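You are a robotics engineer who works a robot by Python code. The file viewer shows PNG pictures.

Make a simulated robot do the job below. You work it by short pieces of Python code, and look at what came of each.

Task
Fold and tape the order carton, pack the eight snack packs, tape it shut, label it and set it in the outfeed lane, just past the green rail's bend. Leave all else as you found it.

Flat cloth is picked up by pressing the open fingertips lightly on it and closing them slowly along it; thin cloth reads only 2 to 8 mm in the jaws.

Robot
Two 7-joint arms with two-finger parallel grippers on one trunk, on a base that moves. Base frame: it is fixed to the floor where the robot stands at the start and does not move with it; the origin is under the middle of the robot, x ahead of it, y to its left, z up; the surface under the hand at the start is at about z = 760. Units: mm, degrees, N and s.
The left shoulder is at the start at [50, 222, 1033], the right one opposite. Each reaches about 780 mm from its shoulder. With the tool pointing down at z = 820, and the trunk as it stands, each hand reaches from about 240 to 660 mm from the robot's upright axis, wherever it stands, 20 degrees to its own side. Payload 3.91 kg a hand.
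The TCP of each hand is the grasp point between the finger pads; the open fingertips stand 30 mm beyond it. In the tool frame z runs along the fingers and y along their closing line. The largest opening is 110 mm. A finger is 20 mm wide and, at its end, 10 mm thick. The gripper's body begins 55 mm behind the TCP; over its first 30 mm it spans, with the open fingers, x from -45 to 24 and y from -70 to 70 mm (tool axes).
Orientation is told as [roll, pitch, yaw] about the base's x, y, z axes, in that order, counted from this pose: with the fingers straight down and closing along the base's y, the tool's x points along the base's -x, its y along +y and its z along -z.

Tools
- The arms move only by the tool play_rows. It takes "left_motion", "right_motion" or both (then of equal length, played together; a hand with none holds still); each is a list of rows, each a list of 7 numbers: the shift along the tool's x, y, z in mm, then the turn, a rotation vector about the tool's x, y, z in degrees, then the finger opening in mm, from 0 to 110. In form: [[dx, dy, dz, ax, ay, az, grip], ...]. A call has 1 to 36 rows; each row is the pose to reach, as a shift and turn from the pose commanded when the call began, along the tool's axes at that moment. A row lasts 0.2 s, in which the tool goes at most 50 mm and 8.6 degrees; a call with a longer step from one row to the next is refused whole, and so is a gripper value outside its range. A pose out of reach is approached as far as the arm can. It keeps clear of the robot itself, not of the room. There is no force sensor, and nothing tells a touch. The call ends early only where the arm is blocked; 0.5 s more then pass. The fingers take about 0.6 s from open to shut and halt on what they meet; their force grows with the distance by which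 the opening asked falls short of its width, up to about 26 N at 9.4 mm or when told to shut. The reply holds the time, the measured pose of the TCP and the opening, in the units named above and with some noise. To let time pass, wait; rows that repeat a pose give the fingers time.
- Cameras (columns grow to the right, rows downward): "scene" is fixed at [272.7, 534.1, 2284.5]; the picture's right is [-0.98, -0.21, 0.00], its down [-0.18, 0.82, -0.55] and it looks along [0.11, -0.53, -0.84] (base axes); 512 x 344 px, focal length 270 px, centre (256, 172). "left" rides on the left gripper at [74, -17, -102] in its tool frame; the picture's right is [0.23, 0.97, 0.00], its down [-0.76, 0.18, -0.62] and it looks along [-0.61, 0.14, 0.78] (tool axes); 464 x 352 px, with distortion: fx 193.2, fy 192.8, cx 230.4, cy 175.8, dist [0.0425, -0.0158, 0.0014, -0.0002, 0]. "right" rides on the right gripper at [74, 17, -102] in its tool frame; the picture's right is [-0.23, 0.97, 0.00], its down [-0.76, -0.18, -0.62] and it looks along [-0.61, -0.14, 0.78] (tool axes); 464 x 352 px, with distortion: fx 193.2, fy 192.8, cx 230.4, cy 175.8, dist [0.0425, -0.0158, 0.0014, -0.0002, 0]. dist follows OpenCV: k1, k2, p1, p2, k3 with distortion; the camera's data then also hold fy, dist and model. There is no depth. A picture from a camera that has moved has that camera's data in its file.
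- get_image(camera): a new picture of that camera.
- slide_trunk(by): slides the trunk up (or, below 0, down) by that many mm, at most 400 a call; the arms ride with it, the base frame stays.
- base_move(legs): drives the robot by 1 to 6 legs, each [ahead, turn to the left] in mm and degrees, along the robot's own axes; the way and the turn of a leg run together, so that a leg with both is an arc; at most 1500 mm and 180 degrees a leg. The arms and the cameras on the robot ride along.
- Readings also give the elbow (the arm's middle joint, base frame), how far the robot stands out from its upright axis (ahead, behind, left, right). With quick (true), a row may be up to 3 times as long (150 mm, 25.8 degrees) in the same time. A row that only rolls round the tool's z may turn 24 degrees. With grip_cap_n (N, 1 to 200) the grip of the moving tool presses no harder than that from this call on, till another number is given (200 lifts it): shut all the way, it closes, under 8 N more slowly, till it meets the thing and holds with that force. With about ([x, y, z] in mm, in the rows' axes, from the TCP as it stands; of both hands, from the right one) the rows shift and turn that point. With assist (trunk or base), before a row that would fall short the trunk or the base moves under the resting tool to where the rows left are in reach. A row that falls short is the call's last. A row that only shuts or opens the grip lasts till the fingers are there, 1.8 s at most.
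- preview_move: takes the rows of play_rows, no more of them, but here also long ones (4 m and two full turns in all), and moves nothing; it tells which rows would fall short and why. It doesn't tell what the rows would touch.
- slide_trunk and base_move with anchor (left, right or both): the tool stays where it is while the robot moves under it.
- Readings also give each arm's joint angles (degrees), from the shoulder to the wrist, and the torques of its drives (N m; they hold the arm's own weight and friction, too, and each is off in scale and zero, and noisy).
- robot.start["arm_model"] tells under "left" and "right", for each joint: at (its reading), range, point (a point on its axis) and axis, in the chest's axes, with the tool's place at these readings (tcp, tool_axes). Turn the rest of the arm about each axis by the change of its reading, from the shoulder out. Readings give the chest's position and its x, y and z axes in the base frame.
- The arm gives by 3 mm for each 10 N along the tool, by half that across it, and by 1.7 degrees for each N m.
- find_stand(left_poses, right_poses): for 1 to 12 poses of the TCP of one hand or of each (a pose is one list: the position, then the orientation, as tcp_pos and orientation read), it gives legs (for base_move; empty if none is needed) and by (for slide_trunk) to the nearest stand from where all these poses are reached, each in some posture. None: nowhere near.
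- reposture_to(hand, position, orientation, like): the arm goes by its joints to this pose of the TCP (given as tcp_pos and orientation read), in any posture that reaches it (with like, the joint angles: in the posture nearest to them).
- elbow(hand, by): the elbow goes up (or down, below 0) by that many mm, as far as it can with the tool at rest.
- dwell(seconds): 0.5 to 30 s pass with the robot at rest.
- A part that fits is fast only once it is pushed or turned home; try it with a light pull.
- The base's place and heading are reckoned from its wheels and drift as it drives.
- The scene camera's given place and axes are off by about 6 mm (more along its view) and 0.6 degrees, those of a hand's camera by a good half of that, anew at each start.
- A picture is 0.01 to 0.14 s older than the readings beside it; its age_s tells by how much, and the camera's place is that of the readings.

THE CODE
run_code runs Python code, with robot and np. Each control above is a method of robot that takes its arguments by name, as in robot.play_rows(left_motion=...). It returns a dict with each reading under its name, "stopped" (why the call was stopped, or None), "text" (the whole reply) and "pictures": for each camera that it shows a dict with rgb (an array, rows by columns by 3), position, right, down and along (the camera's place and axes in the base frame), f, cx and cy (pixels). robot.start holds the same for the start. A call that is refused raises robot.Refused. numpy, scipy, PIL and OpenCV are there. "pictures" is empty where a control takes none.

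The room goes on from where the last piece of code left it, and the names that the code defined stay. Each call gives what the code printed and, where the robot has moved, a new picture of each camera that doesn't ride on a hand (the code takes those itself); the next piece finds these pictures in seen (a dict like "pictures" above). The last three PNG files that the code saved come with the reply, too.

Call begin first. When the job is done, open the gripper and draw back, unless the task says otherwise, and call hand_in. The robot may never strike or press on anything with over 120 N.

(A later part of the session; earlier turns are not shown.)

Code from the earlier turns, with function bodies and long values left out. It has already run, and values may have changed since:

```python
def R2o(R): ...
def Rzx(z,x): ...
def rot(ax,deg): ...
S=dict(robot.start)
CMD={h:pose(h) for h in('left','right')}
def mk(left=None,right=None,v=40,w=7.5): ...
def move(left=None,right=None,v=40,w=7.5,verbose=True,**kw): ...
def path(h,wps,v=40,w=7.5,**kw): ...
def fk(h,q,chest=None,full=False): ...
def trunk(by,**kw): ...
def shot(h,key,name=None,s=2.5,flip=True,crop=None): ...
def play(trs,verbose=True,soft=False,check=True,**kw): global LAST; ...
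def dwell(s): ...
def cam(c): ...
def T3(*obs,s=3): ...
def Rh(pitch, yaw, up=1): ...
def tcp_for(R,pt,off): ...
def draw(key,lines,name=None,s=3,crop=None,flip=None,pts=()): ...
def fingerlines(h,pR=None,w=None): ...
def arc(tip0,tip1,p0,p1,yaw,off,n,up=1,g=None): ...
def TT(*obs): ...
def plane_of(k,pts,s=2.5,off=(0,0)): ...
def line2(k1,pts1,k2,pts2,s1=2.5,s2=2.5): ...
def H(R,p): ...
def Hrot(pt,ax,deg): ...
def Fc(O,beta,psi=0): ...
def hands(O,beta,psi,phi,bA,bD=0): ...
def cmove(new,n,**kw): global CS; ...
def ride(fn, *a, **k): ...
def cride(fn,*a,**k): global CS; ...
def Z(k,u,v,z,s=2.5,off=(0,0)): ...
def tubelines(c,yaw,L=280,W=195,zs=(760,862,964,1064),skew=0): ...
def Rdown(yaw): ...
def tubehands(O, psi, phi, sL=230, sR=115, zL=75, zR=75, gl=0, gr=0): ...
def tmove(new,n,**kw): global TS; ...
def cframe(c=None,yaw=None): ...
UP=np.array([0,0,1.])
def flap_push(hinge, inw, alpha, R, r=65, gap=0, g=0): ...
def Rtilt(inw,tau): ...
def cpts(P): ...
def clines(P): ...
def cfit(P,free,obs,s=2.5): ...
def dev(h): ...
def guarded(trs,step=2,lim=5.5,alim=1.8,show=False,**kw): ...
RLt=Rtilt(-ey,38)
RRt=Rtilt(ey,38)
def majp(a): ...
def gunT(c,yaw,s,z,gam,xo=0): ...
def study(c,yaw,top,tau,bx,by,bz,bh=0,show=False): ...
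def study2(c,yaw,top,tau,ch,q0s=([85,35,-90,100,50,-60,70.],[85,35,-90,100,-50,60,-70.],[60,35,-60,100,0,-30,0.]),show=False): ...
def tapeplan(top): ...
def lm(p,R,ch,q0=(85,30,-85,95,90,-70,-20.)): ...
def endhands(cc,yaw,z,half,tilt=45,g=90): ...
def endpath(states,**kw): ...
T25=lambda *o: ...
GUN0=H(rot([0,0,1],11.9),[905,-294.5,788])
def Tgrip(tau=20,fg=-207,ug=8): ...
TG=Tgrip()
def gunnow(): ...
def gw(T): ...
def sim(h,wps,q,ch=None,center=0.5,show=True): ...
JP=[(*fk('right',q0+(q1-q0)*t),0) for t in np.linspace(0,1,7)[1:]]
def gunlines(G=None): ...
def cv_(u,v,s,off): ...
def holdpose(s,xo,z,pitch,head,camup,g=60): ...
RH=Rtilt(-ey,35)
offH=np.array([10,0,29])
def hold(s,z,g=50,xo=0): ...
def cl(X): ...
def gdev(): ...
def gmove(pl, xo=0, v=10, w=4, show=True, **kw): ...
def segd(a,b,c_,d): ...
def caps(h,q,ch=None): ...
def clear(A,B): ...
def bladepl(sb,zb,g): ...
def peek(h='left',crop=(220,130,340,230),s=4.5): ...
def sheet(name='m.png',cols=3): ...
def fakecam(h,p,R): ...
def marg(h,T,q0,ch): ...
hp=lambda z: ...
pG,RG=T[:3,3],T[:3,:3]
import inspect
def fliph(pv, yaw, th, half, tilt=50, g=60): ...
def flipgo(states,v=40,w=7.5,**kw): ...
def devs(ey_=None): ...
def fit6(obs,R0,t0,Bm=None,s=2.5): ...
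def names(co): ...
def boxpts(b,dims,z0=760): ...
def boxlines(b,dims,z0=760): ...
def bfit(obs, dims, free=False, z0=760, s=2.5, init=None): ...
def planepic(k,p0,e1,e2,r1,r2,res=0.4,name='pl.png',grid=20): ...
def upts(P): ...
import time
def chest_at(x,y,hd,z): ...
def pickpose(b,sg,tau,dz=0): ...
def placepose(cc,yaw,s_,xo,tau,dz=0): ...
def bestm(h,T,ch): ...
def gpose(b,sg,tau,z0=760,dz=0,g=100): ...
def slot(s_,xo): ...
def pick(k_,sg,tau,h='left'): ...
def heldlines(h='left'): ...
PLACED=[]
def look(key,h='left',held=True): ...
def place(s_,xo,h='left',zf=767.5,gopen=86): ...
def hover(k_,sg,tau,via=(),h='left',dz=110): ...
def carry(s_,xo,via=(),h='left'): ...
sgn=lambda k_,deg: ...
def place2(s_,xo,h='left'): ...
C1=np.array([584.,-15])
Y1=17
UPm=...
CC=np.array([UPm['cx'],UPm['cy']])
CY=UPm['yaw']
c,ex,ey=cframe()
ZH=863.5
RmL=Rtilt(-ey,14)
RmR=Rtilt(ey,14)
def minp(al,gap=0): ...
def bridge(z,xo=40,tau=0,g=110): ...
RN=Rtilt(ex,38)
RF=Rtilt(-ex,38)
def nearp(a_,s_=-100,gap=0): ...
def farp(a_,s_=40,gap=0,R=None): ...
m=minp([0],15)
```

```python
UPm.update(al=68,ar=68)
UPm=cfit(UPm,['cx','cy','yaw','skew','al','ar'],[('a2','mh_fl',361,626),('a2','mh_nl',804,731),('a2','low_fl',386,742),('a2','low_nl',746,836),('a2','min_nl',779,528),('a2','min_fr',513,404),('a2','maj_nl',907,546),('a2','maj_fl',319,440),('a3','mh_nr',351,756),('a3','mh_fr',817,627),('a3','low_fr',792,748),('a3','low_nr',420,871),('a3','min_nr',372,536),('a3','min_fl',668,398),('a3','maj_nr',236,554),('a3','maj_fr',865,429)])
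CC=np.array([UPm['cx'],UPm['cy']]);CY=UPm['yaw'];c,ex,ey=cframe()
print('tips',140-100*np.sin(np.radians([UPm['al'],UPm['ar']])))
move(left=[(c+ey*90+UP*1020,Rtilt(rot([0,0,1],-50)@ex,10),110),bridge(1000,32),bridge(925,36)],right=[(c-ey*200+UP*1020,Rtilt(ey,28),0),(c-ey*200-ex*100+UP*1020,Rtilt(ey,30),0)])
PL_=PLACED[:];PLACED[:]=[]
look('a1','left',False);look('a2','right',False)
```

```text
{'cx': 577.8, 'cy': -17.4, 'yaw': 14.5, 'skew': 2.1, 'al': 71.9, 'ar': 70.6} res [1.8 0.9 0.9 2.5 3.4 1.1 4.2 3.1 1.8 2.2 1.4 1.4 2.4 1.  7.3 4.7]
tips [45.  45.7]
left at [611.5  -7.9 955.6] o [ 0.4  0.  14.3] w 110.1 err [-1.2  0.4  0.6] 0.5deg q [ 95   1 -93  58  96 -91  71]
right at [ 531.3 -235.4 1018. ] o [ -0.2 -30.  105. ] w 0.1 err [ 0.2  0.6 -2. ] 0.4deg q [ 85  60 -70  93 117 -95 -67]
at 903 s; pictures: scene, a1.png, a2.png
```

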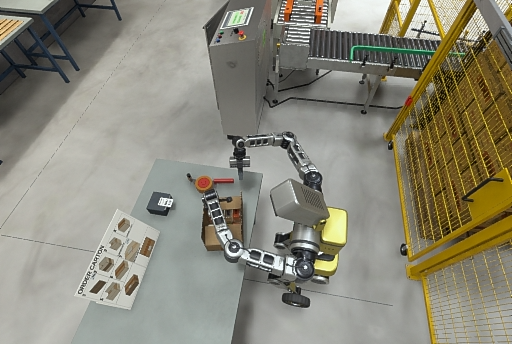

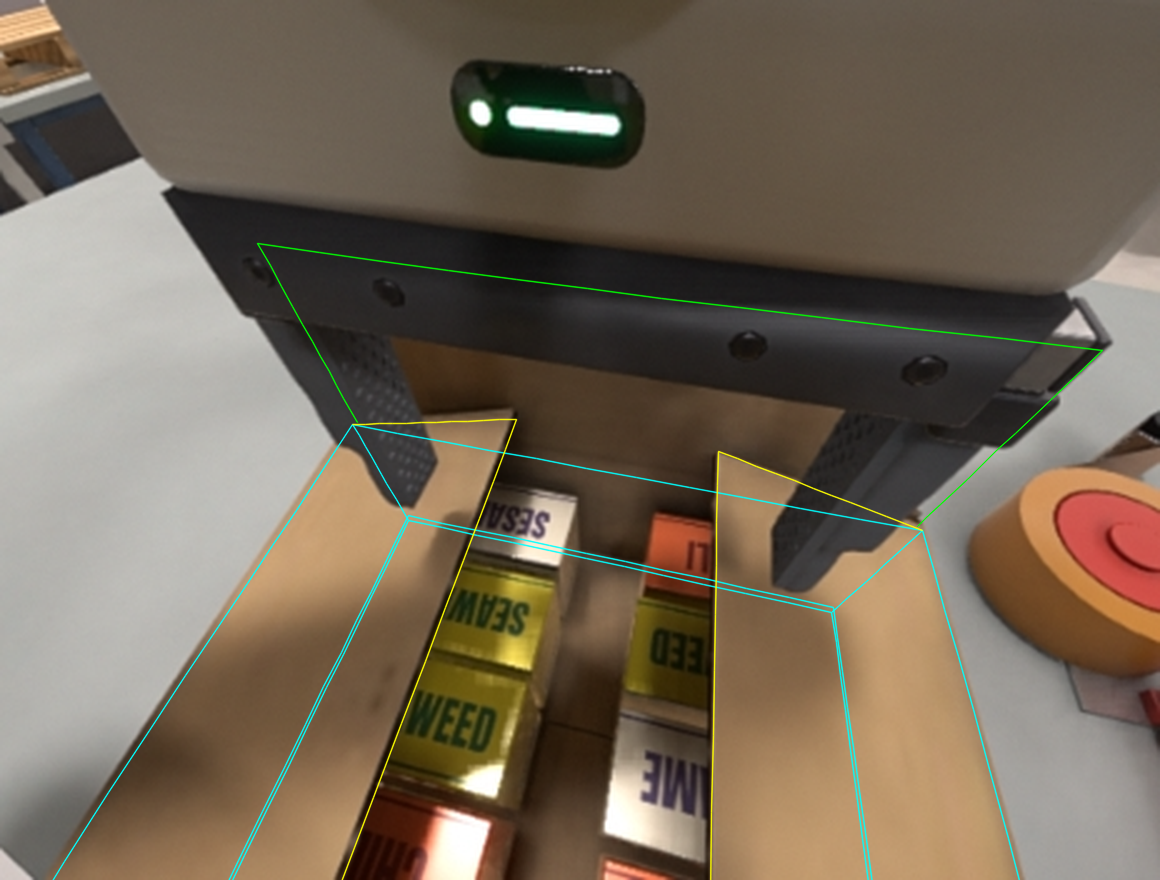

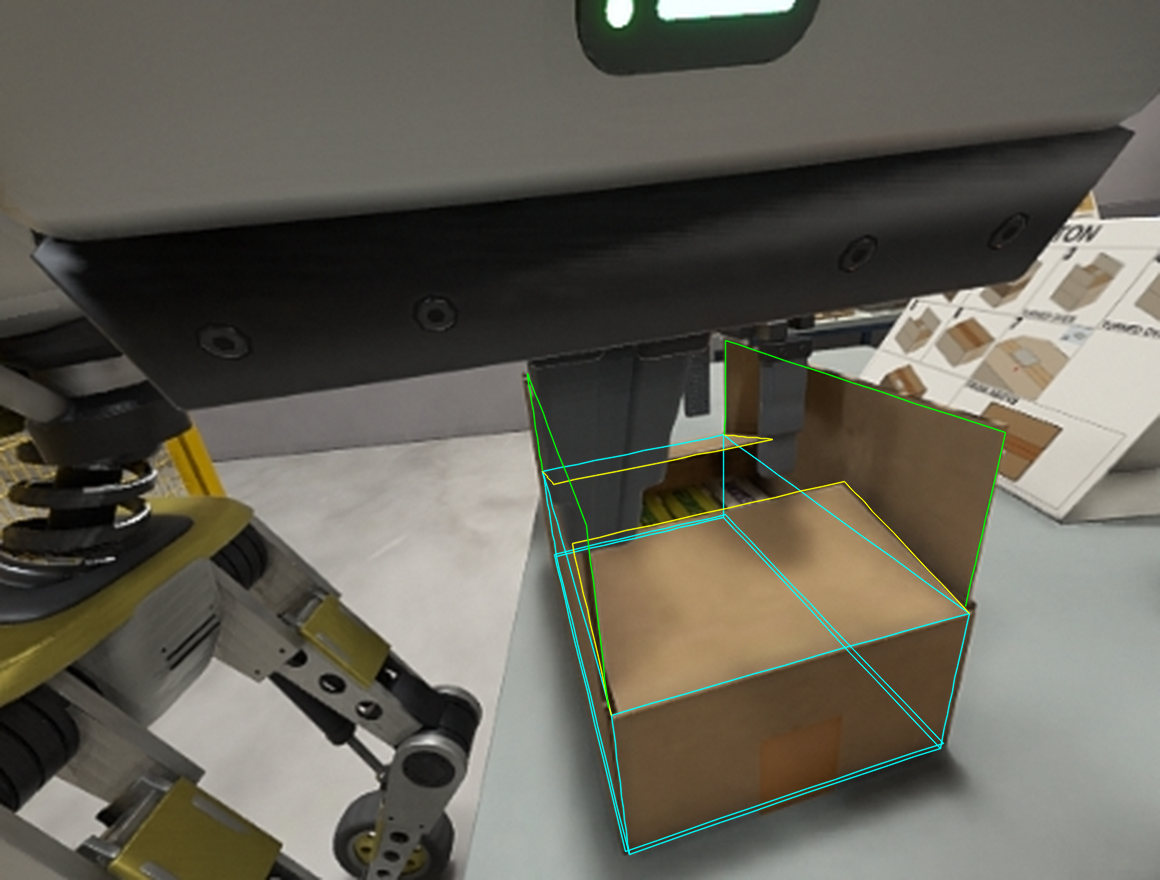

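```python
guarded(mk([bridge(895,36),bridge(857,36)],None,8,7),step=3,lim=4,alim=1.2)
RN=Rtilt(ey,30)
p,R,_=nearp(0,-95,15);path('right',[(p+[0,0,60],R,0),(p,R,0)],verbose=False)
look('a1','left',False)
guarded({'right':[nearp(a_,-95) for a_ in np.arange(0,61,4)]},step=2,lim=4,alim=1.3,show=True)
look('a2','left',False);look('a3','right',False)
```

```text
done {'left': ([-0.6, -0.9, 1.3], [0.3, 0.1, -0.2])}
0 {'right': ([-1.8, 0.3, -1.9], [0.0, 0.0, 0.3])}
2 {'right': ([-2.6, -1.4, -1.0], [-0.2, -0.1, 0.3])}
4 {'right': ([-1.8, -1.4, -0.8], [-0.3, 0.1, 0.4])}
6 {'right': ([-2.4, -1.4, -0.4], [-0.4, 0.1, 0.4])}
8 {'right': ([-2.0, -2.0, 2.6], [-0.2, 0.0, 0.4])}
10 {'right': ([-1.1, -0.1, 1.9], [-0.1, -0.0, 0.4])}
12 {'right': ([-1.9, -0.4, 2.1], [0.1, -0.1, 0.4])}
14 {'right': ([-0.6, 0.6, 2.5], [0.2, -0.2, 0.0])}
done {'right': ([-0.6, 0.6, 2.5], [0.2, -0.2, 0.0])}
at 914 s; pictures: scene, a1.png, a2.png, a3.png
```

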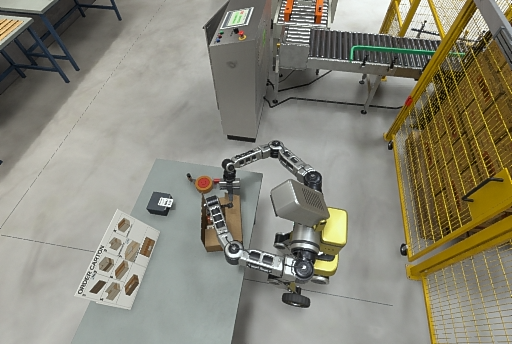

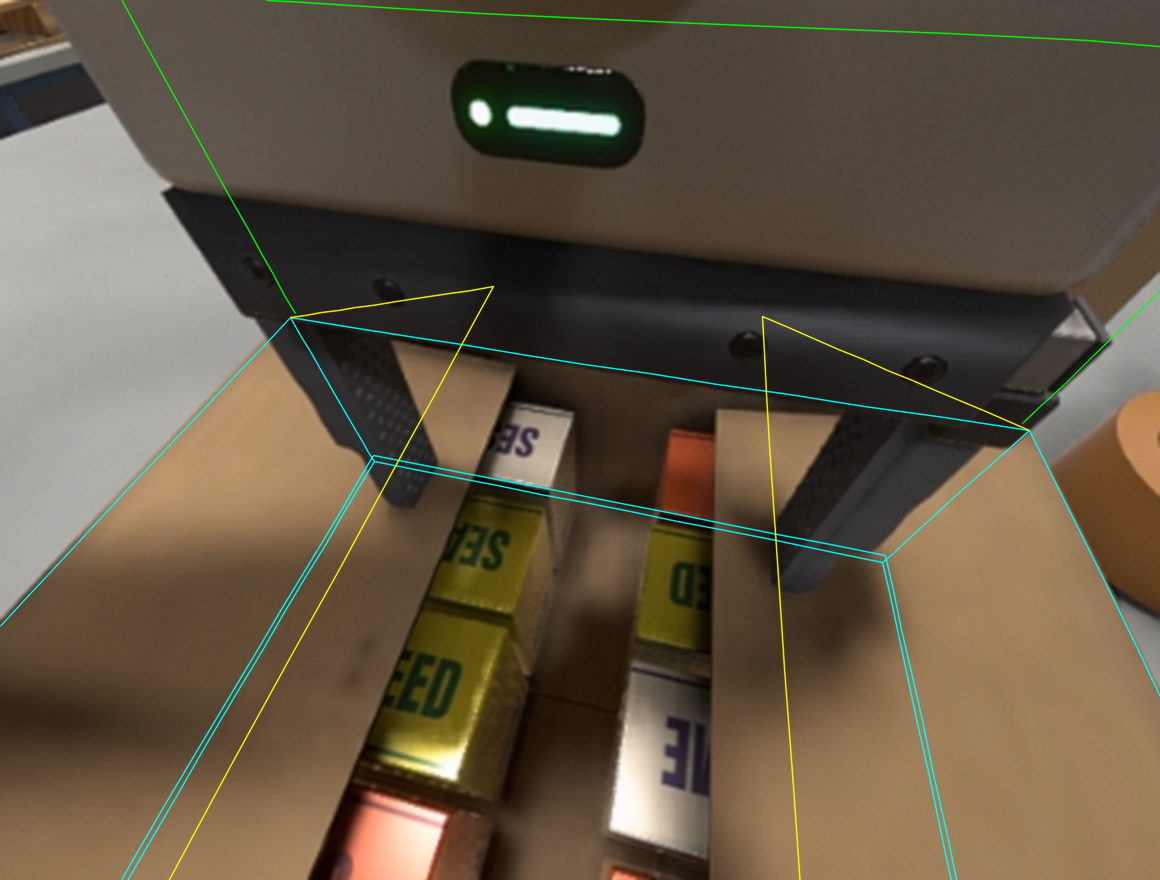

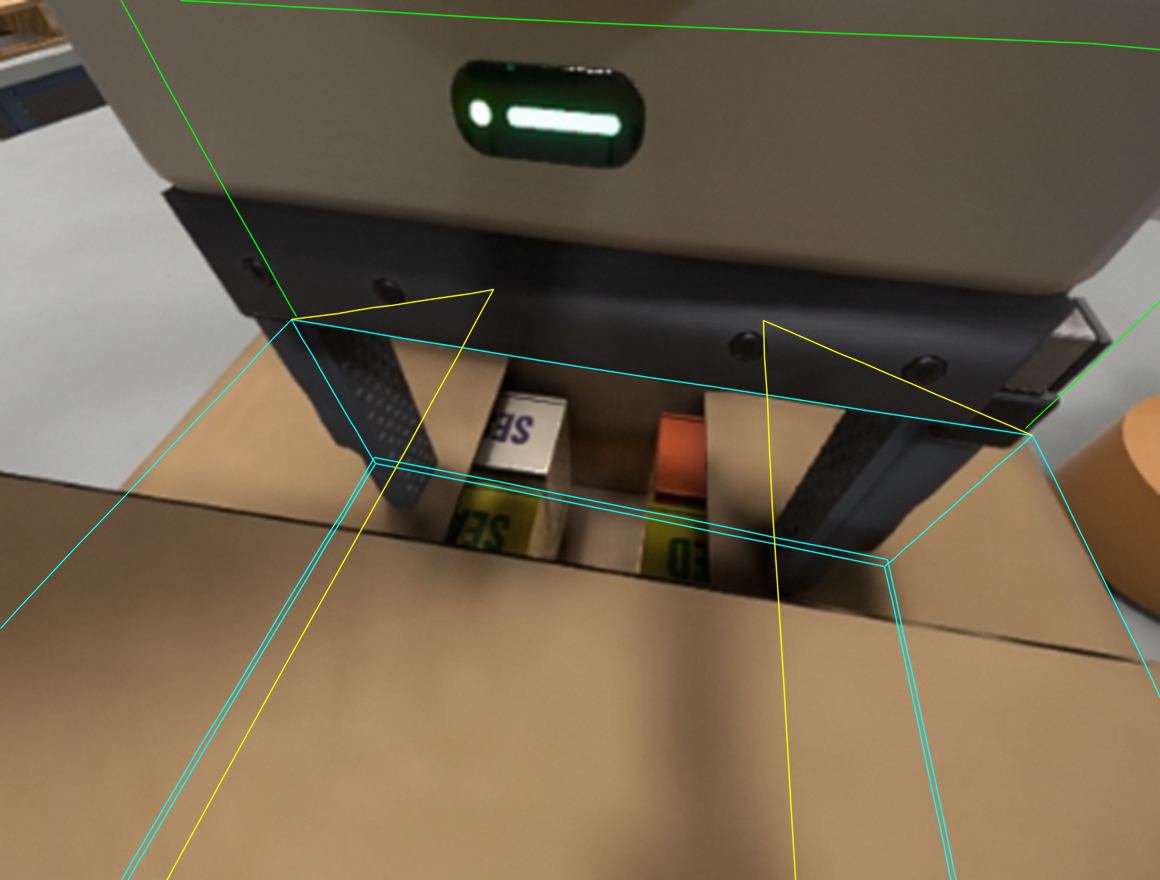

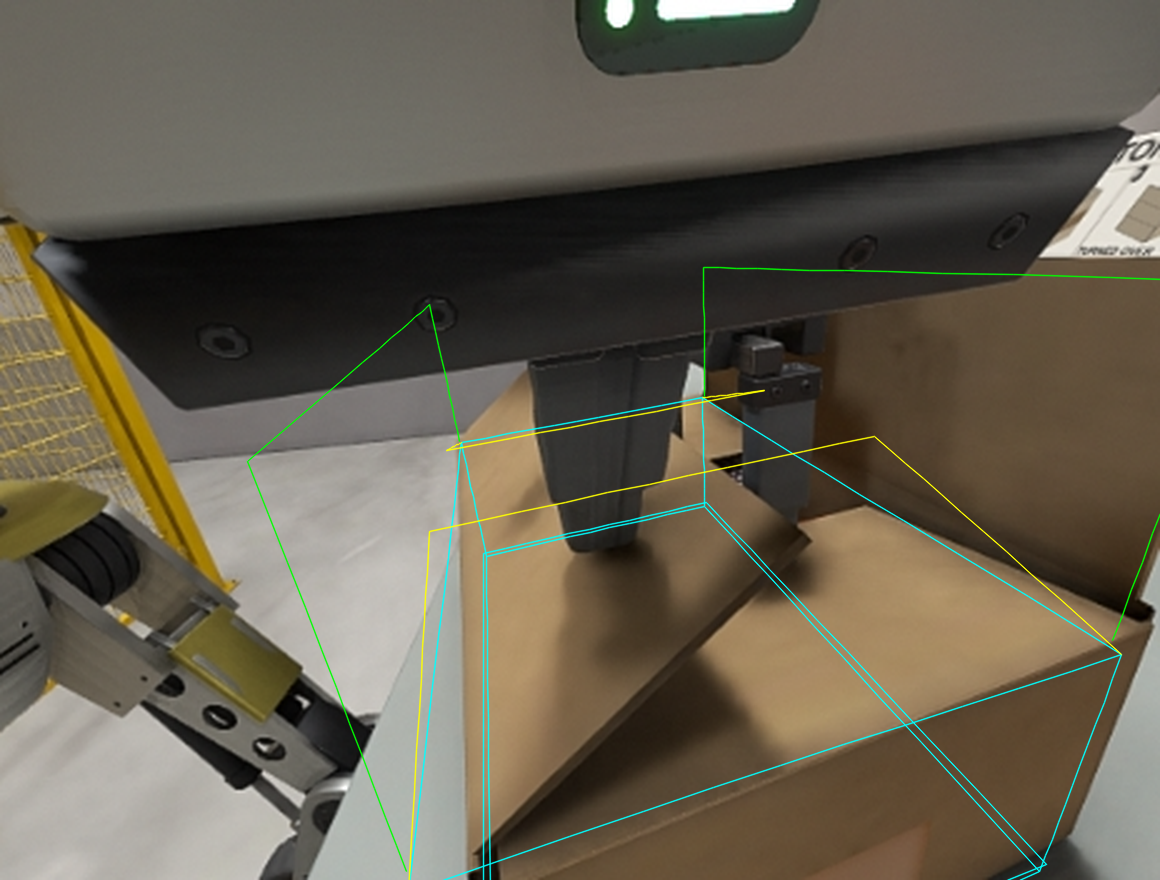

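```python
def nearp2(a_): p,R,g=nearp(a_,-95);return (p+ex*6,R,g)
guarded({'right':[nearp2(a_) for a_ in (64,68,72,76,80,84,87,89,91,92)]},step=2,lim=5.5,alim=1.5,show=True)
path('left',[bridge(880,40)],v=8,verbose=False);look('a1','left',False)
path('left',[bridge(990,36),(c+ey*90+ex*30+UP*1025,Rtilt(rot([0,0,1],-50)@ex,10),110),(c+ey*190+ex*50+UP*1020,Rtilt(-ey,22),60)])
look('a2','left',False);look('a3','right',False)
```

```text
0 {'right': ([-2.5, -1.0, 2.0], [0.1, 0.0, 0.1])}
2 {'right': ([-2.1, -1.4, 1.5], [0.1, 0.0, 0.1])}
4 {'right': ([-0.9, 0.4, 3.6], [0.1, -0.1, 0.0])}
6 {'right': ([-0.4, 1.3, 4.3], [0.2, -0.2, 0.0])}
8 {'right': ([1.1, 0.3, 4.3], [0.3, -0.4, -0.1])}
done {'right': ([1.1, 0.3, 4.3], [0.3, -0.4, -0.1])}
left at [ 578.7  176.5 1020.3] o [ -0.1 -21.8 -75.4] w 60.0 err [ 0.1 -2.6  0.3] 0.2deg q [ 93  47 -78  93 103 -84 -28]
at 923 s; pictures: scene, a1.png, a2.png, a3.png
```

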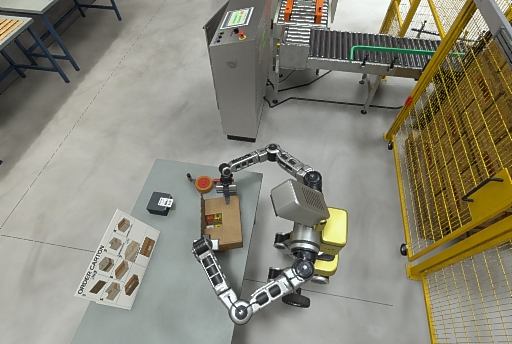

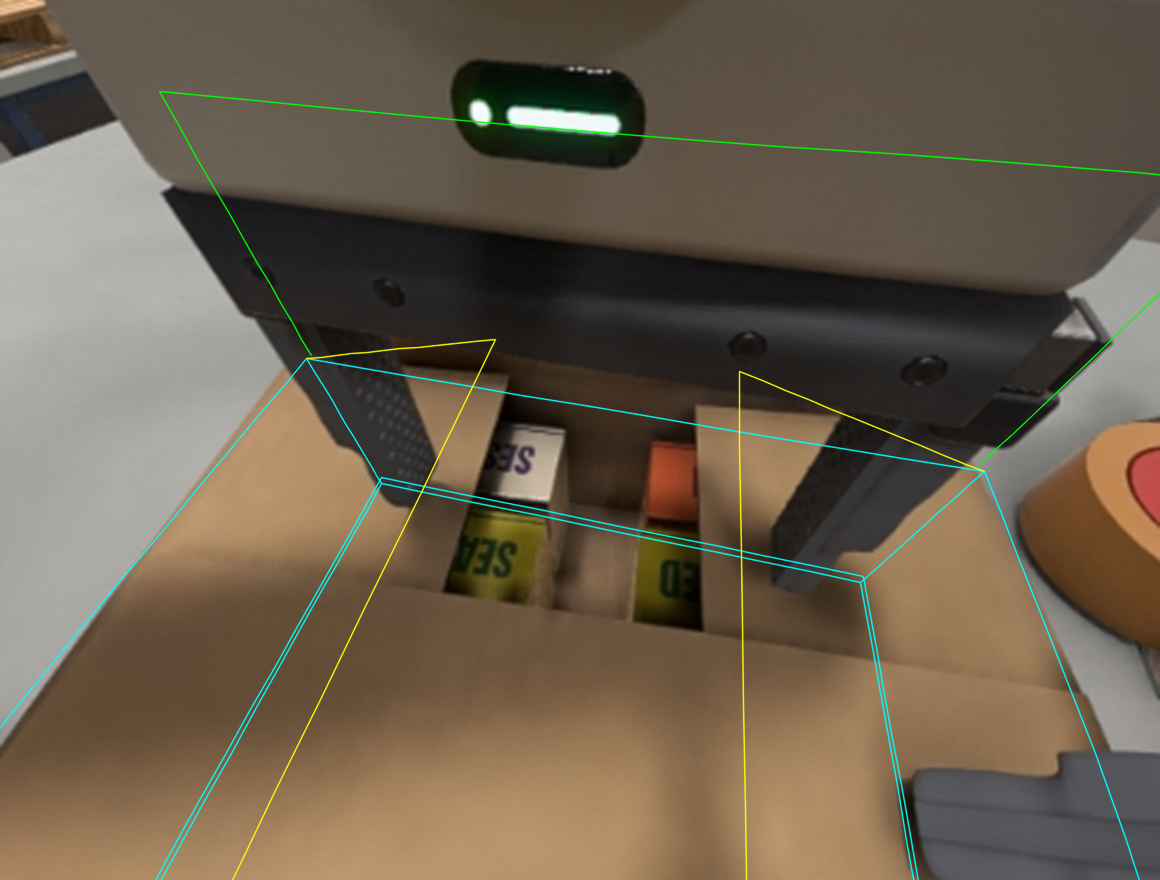

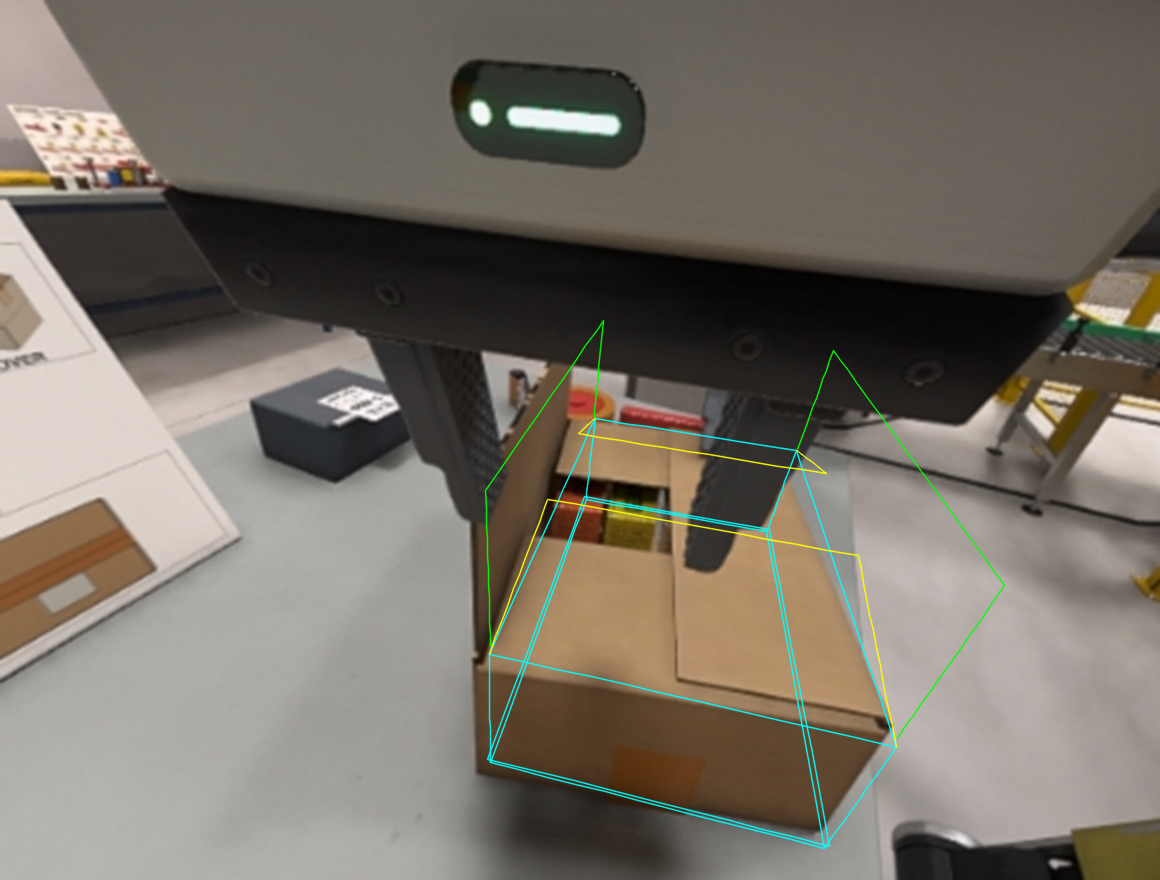

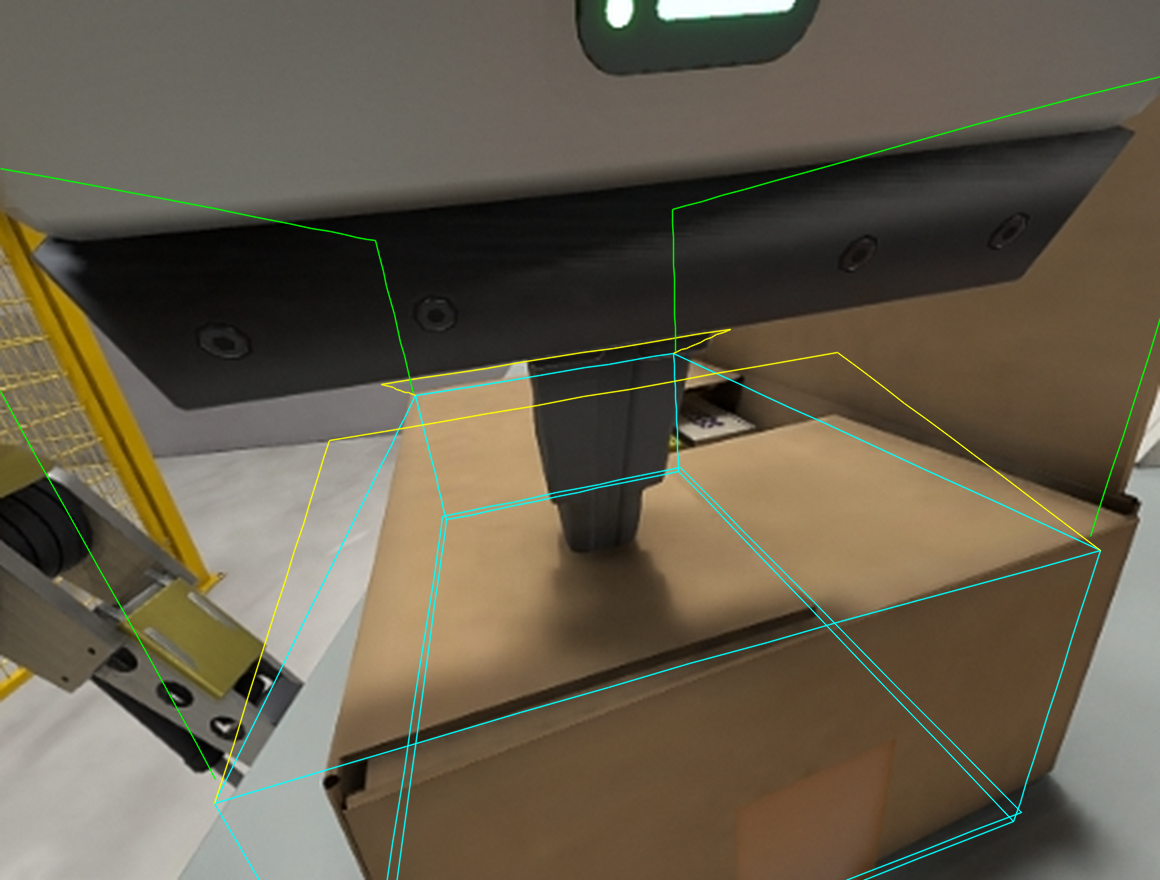

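```python
UPm.update(al=89,ar=89,an=89)
UPm=cfit(UPm,['cx','cy','yaw','skew'],[('a2','mh_fl',477,659),('a2','mh_nl',889,724),('a2','low_fl',479,772),('a2','low_nl',816,827),('a2','maj_nl',678,679),('a2','mh_fr',570,419),('a3','mh_nr',333,778),('a3','mh_fr',1130,503),('a3','low_fr',1053,770),('a3','min_fr',836,415)])
CC=np.array([UPm['cx'],UPm['cy']]);CY=UPm['yaw'];c,ex,ey=cframe()
p,R=CMD['right'];tip=p+R@np.array([10,0,29]);print(cl(tip))
d=(-58-cl(tip)[1])*ex+(-88-cl(tip)[0])*ey
path('right',[(p+UP*7,R,0),(p+UP*7+d,R,0),(p+d+UP*0.5,R,0)],v=8,verbose=False);print(devs())
RF=Rtilt(-ey,25)
p,R,_=farp(0,45,15);path('left',[(p+[0,0,60],R,0),(p,R,0)],verbose=False)
guarded({'left':[farp(a_,45) for a_ in list(np.arange(0,85,4))+[87,89,91,92]]},step=2,lim=5.5,alim=1.5,show=True)
look('a1','left',False);look('a2','right',False)
```

```text
{'cx': 589.5, 'cy': -14.2, 'yaw': 18.4, 'skew': 2.1} res [1.6 1.9 1.1 2.1 2.2 0.8 1.1 2.1 0.8 2. ]
[-101.5  -36.5  865.2]
{'left': (-2.8, [0.5, -2.8, 0.0], [0.2, 0.1, 0.1]), 'right': (-2.0, [2.7, -1.2, 5.8], [0.3, -0.6, -0.3])}
0 {'left': ([2.0, -0.3, -1.0], [0.2, -0.1, -0.3])}
2 {'left': ([1.8, 1.9, -1.5], [0.3, -0.1, -0.3])}
4 {'left': ([3.1, 1.9, -1.4], [0.5, -0.2, -0.1])}
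6 {'left': ([2.3, 2.6, 1.1], [0.8, -0.2, 0.1])}
8 {'left': ([2.6, 2.9, 0.7], [0.7, -0.2, 0.1])}
10 {'left': ([2.0, 2.5, 1.2], [0.6, -0.4, 0.2])}
12 {'left': ([1.7, 0.9, 0.6], [0.6, -0.4, 0.2])}
14 {'left': ([1.9, 2.1, 2.1], [0.4, -0.0, 0.0])}
16 {'left': ([0.8, 1.5, 2.5], [0.4, -0.3, 0.1])}
18 {'left': ([2.3, 0.8, 2.2], [0.5, -0.1, -0.0])}
20 {'left': ([1.2, 0.3, 3.4], [0.4, -0.2, -0.0])}
22 {'left': ([2.1, -0.4, 3.6], [0.4, -0.2, -0.0])}
24 {'left': ([1.6, -0.9, 4.7], [0.3, -0.2, -0.1])}
done {'left': ([1.6, -0.9, 4.7], [0.3, -0.2, -0.1])}
at 936 s; pictures: scene, a1.png, a2.png
```

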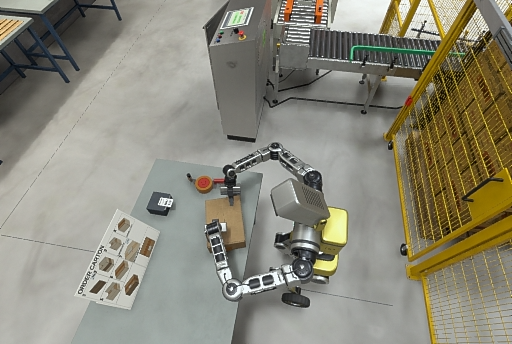

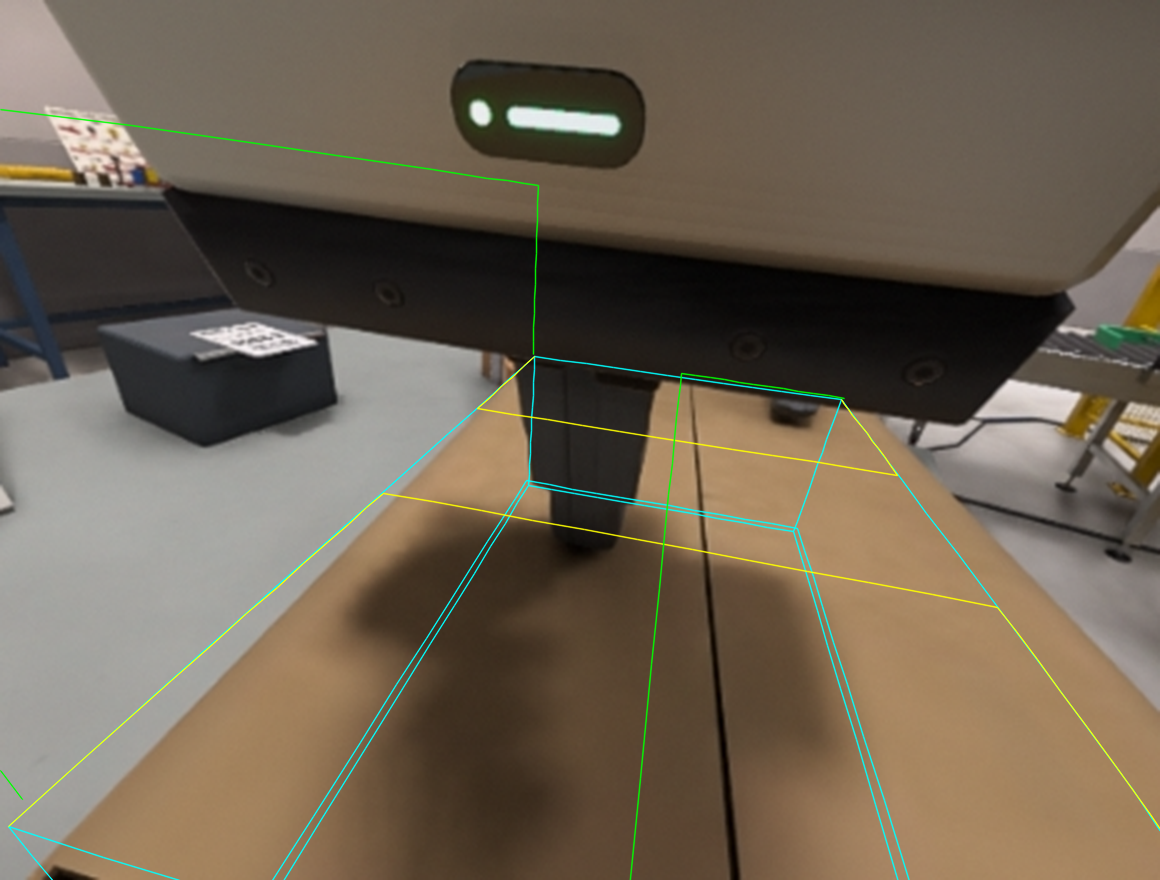

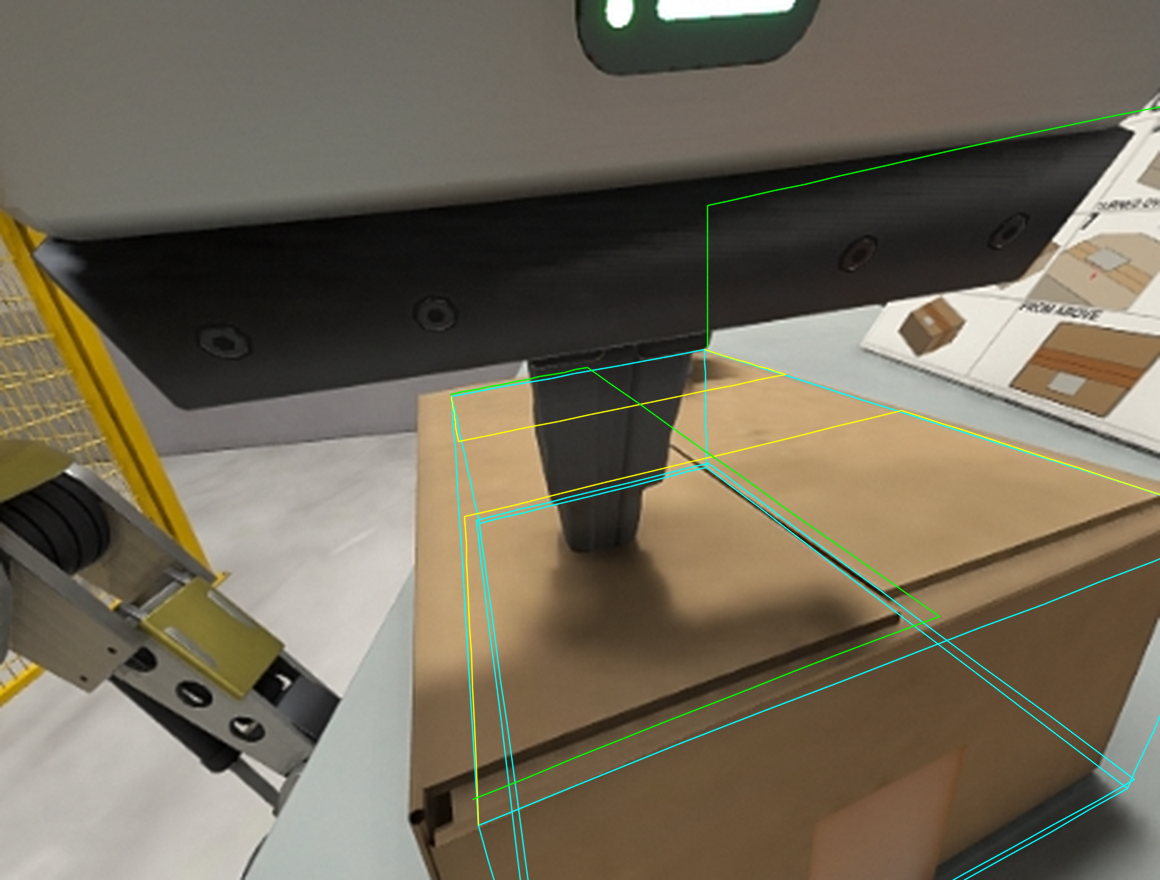

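```python
dwell(20)
pl_,Rl_=CMD['left'];pr_,Rr_=CMD['right']
move(left=[(pl_+UP*20+ex*2,Rl_,0),(pl_+UP*55+ex*12,Rl_,0)],right=[(pr_+UP*20-ex*2,Rr_,0),(pr_+UP*55-ex*12,Rr_,0)],v=10,verbose=False)
move(left=[(c+ey*190+UP*990,Rtilt(-ey,22),100)],right=[(c-ey*190+UP*990,Rtilt(ey,22),100)],verbose=False)
shot('left','a1');shot('right','a2')
```

```text
at 960 s; pictures: scene, a1.png, a2.png
```

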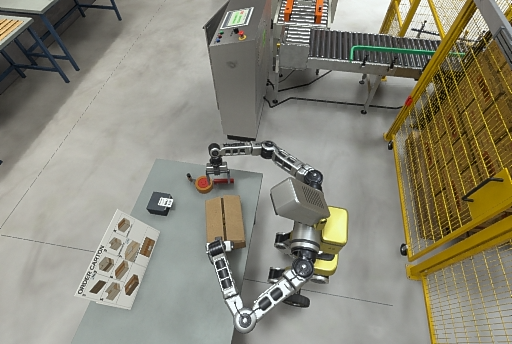

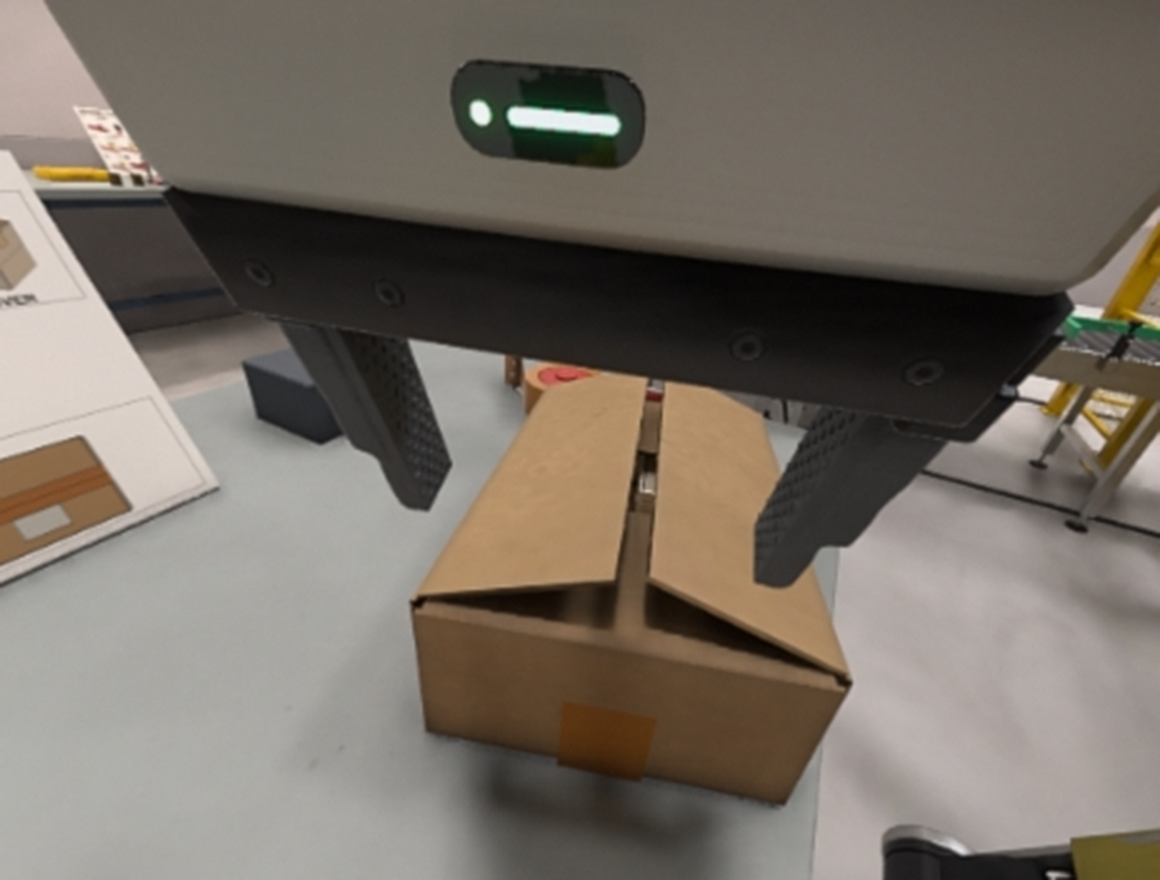

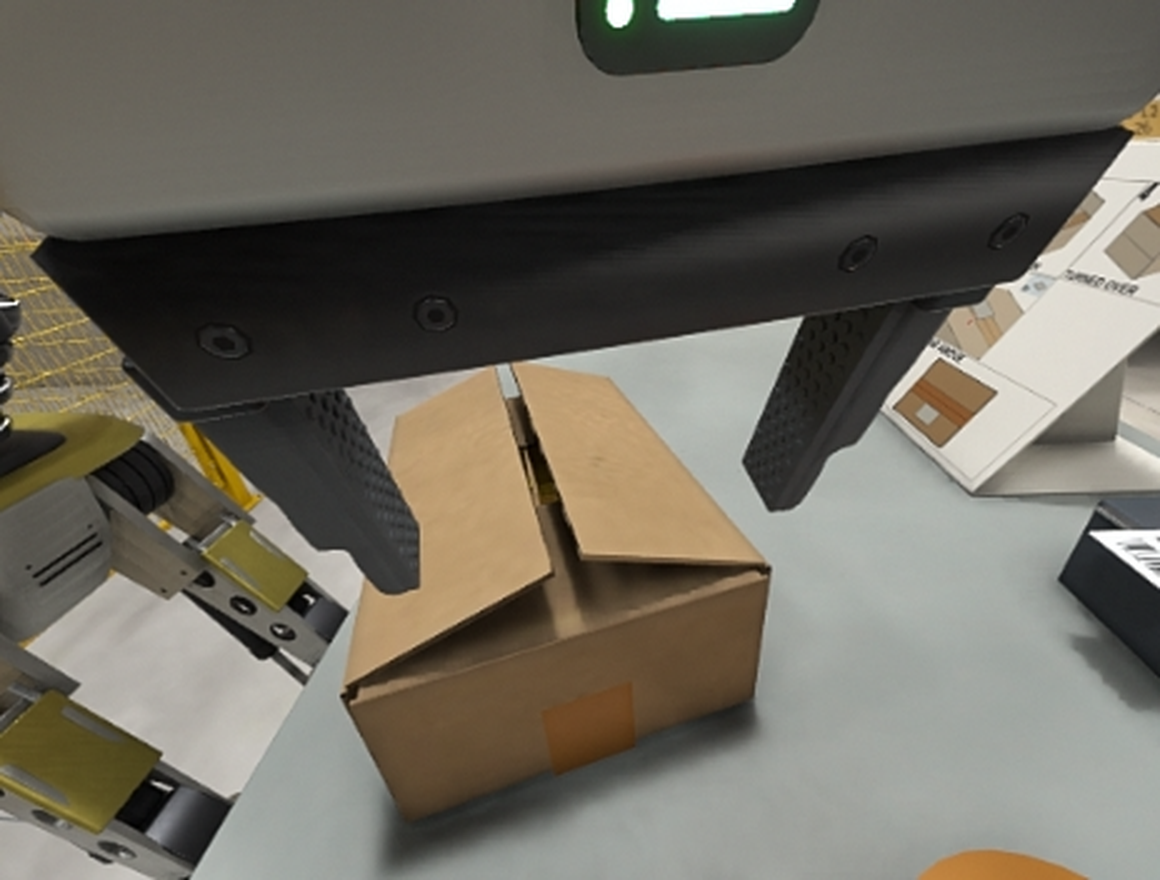

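```python
UPm.update(af=70,an=70)
UPm=cfit(UPm,['cx','cy','yaw','skew','af','an'],[('a1','mh_fl',415,602),('a1','mh_nl',847,680),('a1','low_fl',426,730),('a1','low_nl',784,802),('a1','maj_fl',615,582),('a1','maj_nl',649,580),('a1','mh_fr',547,385),('a2','mh_nr',345,695),('a2','mh_fr',766,567),('a2','low_fr',754,697),('a2','low_nr',407,819),('a2','maj_nr',551,574),('a2','maj_fr',581,555),('a2','mh_nl',396,418),('a2','mh_fl',610,378)])
CC=np.array([UPm['cx'],UPm['cy']]);CY=UPm['yaw'];c,ex,ey=cframe()
import linecache
print(gmove.__code__.co_filename,hold.__code__.co_filename,bladepl.__code__.co_filename,look.__code__.co_filename)
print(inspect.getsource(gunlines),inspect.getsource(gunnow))
print(TG.round(3),GUN0.round(3),pG,R2o(RG),R2o(RH),offH,len(JP),type(JP[0]))
for j in JP[::max(1,len(JP)//8)]+[JP[-1]]: print(j[0].round(),R2o(j[1]).round())
```

```text
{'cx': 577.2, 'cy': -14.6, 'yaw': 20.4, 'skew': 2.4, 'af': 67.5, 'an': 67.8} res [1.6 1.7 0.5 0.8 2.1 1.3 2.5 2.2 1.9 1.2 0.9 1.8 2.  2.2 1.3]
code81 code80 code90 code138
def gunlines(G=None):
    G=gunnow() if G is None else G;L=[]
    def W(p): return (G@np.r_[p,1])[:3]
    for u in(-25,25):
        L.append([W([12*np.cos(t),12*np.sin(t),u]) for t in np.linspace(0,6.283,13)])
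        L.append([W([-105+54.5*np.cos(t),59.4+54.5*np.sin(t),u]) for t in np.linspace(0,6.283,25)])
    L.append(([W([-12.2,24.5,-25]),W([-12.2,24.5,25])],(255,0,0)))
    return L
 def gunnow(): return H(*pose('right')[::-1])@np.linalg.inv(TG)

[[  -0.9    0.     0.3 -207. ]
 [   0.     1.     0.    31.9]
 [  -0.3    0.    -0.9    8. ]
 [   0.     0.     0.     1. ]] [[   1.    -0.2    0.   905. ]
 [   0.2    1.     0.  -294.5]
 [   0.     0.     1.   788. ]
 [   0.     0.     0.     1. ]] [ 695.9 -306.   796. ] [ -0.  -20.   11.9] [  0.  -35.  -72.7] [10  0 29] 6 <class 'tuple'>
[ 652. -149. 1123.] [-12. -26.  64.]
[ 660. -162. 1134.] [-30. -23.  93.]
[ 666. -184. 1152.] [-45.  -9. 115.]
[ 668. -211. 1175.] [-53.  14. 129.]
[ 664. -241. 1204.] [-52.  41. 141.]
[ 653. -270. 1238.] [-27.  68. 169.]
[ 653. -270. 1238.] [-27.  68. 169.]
at 960 s; pictures: none, as the robot has not moved
```

```python
TOP=868.5
PLAN=[(-160,-52,-25),(-147,0,-22),(-115,9,-12),(-20,9,0),(60,9,20),(105,8,40),(130,8,60),(150,-10,73),(152,-57,75)]
def evalstand(rx,ry,hd,cz,show=False):
    # rx,ry: base place in carton axes; hd: heading relative to carton yaw
    b_=c+ex*rx+ey*ry;ch=chest_at(b_[0],b_[1],CY+hd,cz);q=np.array([86,80,-66,113,66,-35,-125.]);out=[];Q=[]
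    for s_,z,g in PLAN:
        m,q=marg('right',gw(gunT(CC,CY,s_,TOP+z,g)),q,ch);out.append(m);Q.append(q)
        if show: print((s_,z,g),q.round(),round(m),fk('right',q,ch,True)[2][3].round())
        if m<-25 and not show: return -25,out
    return min(out),out
t0=time.time();res_=[]
for rx in (-450,-500,-550,-600):
  for ry in (100,170,240,310):
    for hd in (-5,5,15,25,35):
      for cz in (980,1040,1110):
        m,out=evalstand(rx,ry,hd,cz);res_.append((m,rx,ry,hd,cz,np.round(out).astype(int).tolist()))
res_.sort(key=lambda r:-r[0]);print(time.time()-t0)
for r in res_[:25]: print(r)
print(cl([57,0,0]))
```

```text
11.20625901222229
(np.float64(7.915508538634393), -600, 170, 15, 980, [19, 25, 34, 29, 14, 11, 12, 10, 8])
(np.float64(6.847359340562619), -600, 170, 15, 1040, [19, 29, 33, 23, 14, 9, 10, 10, 7])
(np.float64(5.4254419502663325), -600, 100, 25, 980, [26, 30, 26, 17, 6, 5, 9, 9, 7])
(np.float64(5.42009642552901), -550, 170, 15, 980, [18, 26, 28, 19, 5, 6, 7, 9, 6])
(np.float64(5.247757983304268), -600, 170, 25, 980, [11, 19, 33, 23, 5, 7, 7, 8, 9])
(np.float64(5.235925126865865), -600, 170, 25, 1040, [6, 19, 28, 17, 7, 5, 5, 8, 9])
(np.float64(5.038347869550563), -550, 170, 15, 1040, [17, 29, 23, 13, 5, 7, 7, 7, 5])
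(np.float64(4.340873407027814), -550, 100, 25, 1040, [16, 13, 11, 6, 6, 5, 6, 6, 4])
(np.float64(4.2948435262209586), -600, 100, 25, 1040, [26, 24, 21, 16, 4, 5, 9, 8, 4])
(np.float64(4.230298050711667), -550, 100, 25, 980, [16, 20, 17, 10, 4, 5, 7, 8, 6])
(np.float64(4.0883548272760954), -550, 170, 15, 1110, [34, 30, 20, 8, 7, 6, 6, 6, 4])
(np.float64(3.9385769597828073), -550, 240, 15, 1110, [32, 25, 27, 12, 11, 4, 4, 5, 6])
(np.float64(3.8441943355205126), -550, 170, 25, 980, [9, 19, 25, 14, 4, 5, 5, 5, 5])
(np.float64(3.701874546243502), -550, 170, 25, 1040, [4, 17, 19, 7, 4, 4, 4, 4, 4])
(np.float64(3.4936784476065412), -600, 170, 25, 1110, [27, 23, 26, 13, 13, 4, 3, 8, 11])
(np.float64(3.463843811089731), -600, 170, 35, 980, [3, 12, 20, 19, 4, 4, 4, 4, 4])
(np.float64(3.380975036926955), -600, 100, 35, 1040, [9, 4, 12, 10, 3, 4, 6, 8, 9])
(np.float64(3.314591970967655), -550, 100, 35, 980, [4, 10, 16, 8, 4, 3, 4, 4, 3])
(np.float64(3.245057209455055), -600, 100, 35, 1110, [12, 10, 15, 6, 3, 5, 6, 10, 13])
(np.float64(3.2056628917356136), -600, 170, 15, 1110, [43, 38, 30, 19, 17, 9, 10, 8, 3])
(np.float64(3.1359880806191143), -600, 170, 35, 1110, [15, 9, 10, 8, 10, 3, 3, 5, 6])
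(np.float64(3.0482530586768064), -500, 170, 15, 980, [15, 24, 20, 10, 5, 6, 6, 5, 3])
(np.float64(3.0), -500, 170, 15, 1040, [10, 22, 14, 3, 5, 6, 6, 4, 3])
(np.float64(3.0), -500, 170, 25, 980, [6, 14, 18, 5, 5, 4, 4, 3, 3])
(np.float64(3.0), -500, 240, 5, 980, [3, 11, 23, 19, 15, 8, 7, 7, 4])
[ 194.9 -482.5    0. ]
at 960 s; pictures: none, as the robot has not moved
```

```python
def hold1(z,s_=70,pitch=50,head=-55,g=70):
    d=rot([0,0,1],CY+head)@np.array([np.cos(np.radians(pitch)),0,-np.sin(np.radians(pitch))]);R=Rzx(d,[0,0,-1])
    return (c+ey*s_+UP*z-R@np.array([10,0,29.]),R,g)
res_=[]
for rx in (-570,-600,-630):
  for ry in (150,185,220):
    for hd in (8,13,18):
      for cz in (1000,1040):
        m,out=evalstand(rx,ry,hd,cz)
        if m<4: continue
        b_=c+ex*rx+ey*ry;ch=chest_at(b_[0],b_[1],CY+hd,cz)
        l1=[round(marg('left',hold1(TOP,70,pt,hh),[70,30,-60,70,80,-70,-20.],ch)[0]) for pt,hh in((50,-45),(50,-60),(42,-45))]
        l2=[round(marg('left',holdpose(s_,-66,TOP,13,-18,0,100),[45,0,-85,80,-20,-65,70.],ch)[0]) for s_ in(25,70)]
        res_.append((round(m),rx,ry,hd,cz,np.round(out).astype(int).tolist(),l1,l2))
res_.sort(key=lambda r:-r[0])
for r in res_[:30]: print(r)
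```

```text
(8, -600, 185, 13, 1000, [13, 22, 33, 29, 17, 12, 13, 10, 8], [3, -6, 8], [5, 13])
(8, -630, 185, 18, 1000, [8, 18, 31, 32, 18, 13, 13, 16, 15], [-63, -66, -43], [-42, 7])
(7, -600, 150, 18, 1000, [26, 31, 32, 25, 10, 7, 10, 10, 8], [-4, -14, 7], [6, 15])
(7, -600, 185, 13, 1040, [11, 23, 35, 25, 17, 11, 11, 10, 7], [3, -5, 9], [6, 14])
(7, -600, 185, 18, 1000, [9, 19, 33, 25, 12, 7, 8, 10, 12], [-48, -45, -3], [-16, 8])
(7, -630, 185, 13, 1000, [12, 20, 30, 35, 22, 17, 18, 9, 7], [-30, -31, 3], [4, 12])
(6, -570, 185, 13, 1000, [14, 23, 33, 22, 11, 6, 8, 10, 8], [8, 6, 13], [6, 14])
(6, -570, 185, 18, 1000, [9, 19, 31, 19, 6, 6, 7, 8, 8], [-6, -18, 5], [3, 9])
(6, -570, 185, 18, 1040, [6, 19, 27, 15, 7, 7, 6, 8, 9], [-5, -15, 6], [3, 11])
(6, -600, 150, 18, 1040, [32, 36, 29, 21, 10, 6, 9, 10, 7], [3, -12, 7], [7, 16])
(6, -630, 150, 18, 1000, [25, 29, 38, 31, 16, 13, 15, 9, 6], [-38, -40, -4], [5, 13])
(5, -570, 150, 18, 1000, [26, 32, 26, 18, 5, 6, 8, 9, 7], [6, 4, 12], [8, 16])
(5, -570, 150, 18, 1040, [29, 28, 23, 15, 5, 7, 8, 8, 6], [7, 5, 12], [9, 17])
(5, -570, 185, 13, 1040, [11, 24, 29, 19, 11, 5, 6, 9, 7], [8, 7, 13], [7, 15])
(5, -600, 185, 18, 1040, [5, 20, 33, 22, 13, 6, 7, 10, 12], [-38, -42, -3], [-11, 9])
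(5, -630, 185, 13, 1040, [9, 21, 36, 32, 23, 16, 17, 9, 5], [-27, -31, 3], [4, 13])
(4, -630, 150, 18, 1040, [28, 34, 35, 28, 16, 12, 15, 9, 4], [-39, -40, -4], [5, 14])
(4, -630, 185, 18, 1040, [4, 19, 37, 28, 19, 12, 12, 16, 14], [-54, -65, -47], [-43, 7])
at 960 s; pictures: none, as the robot has not moved
```

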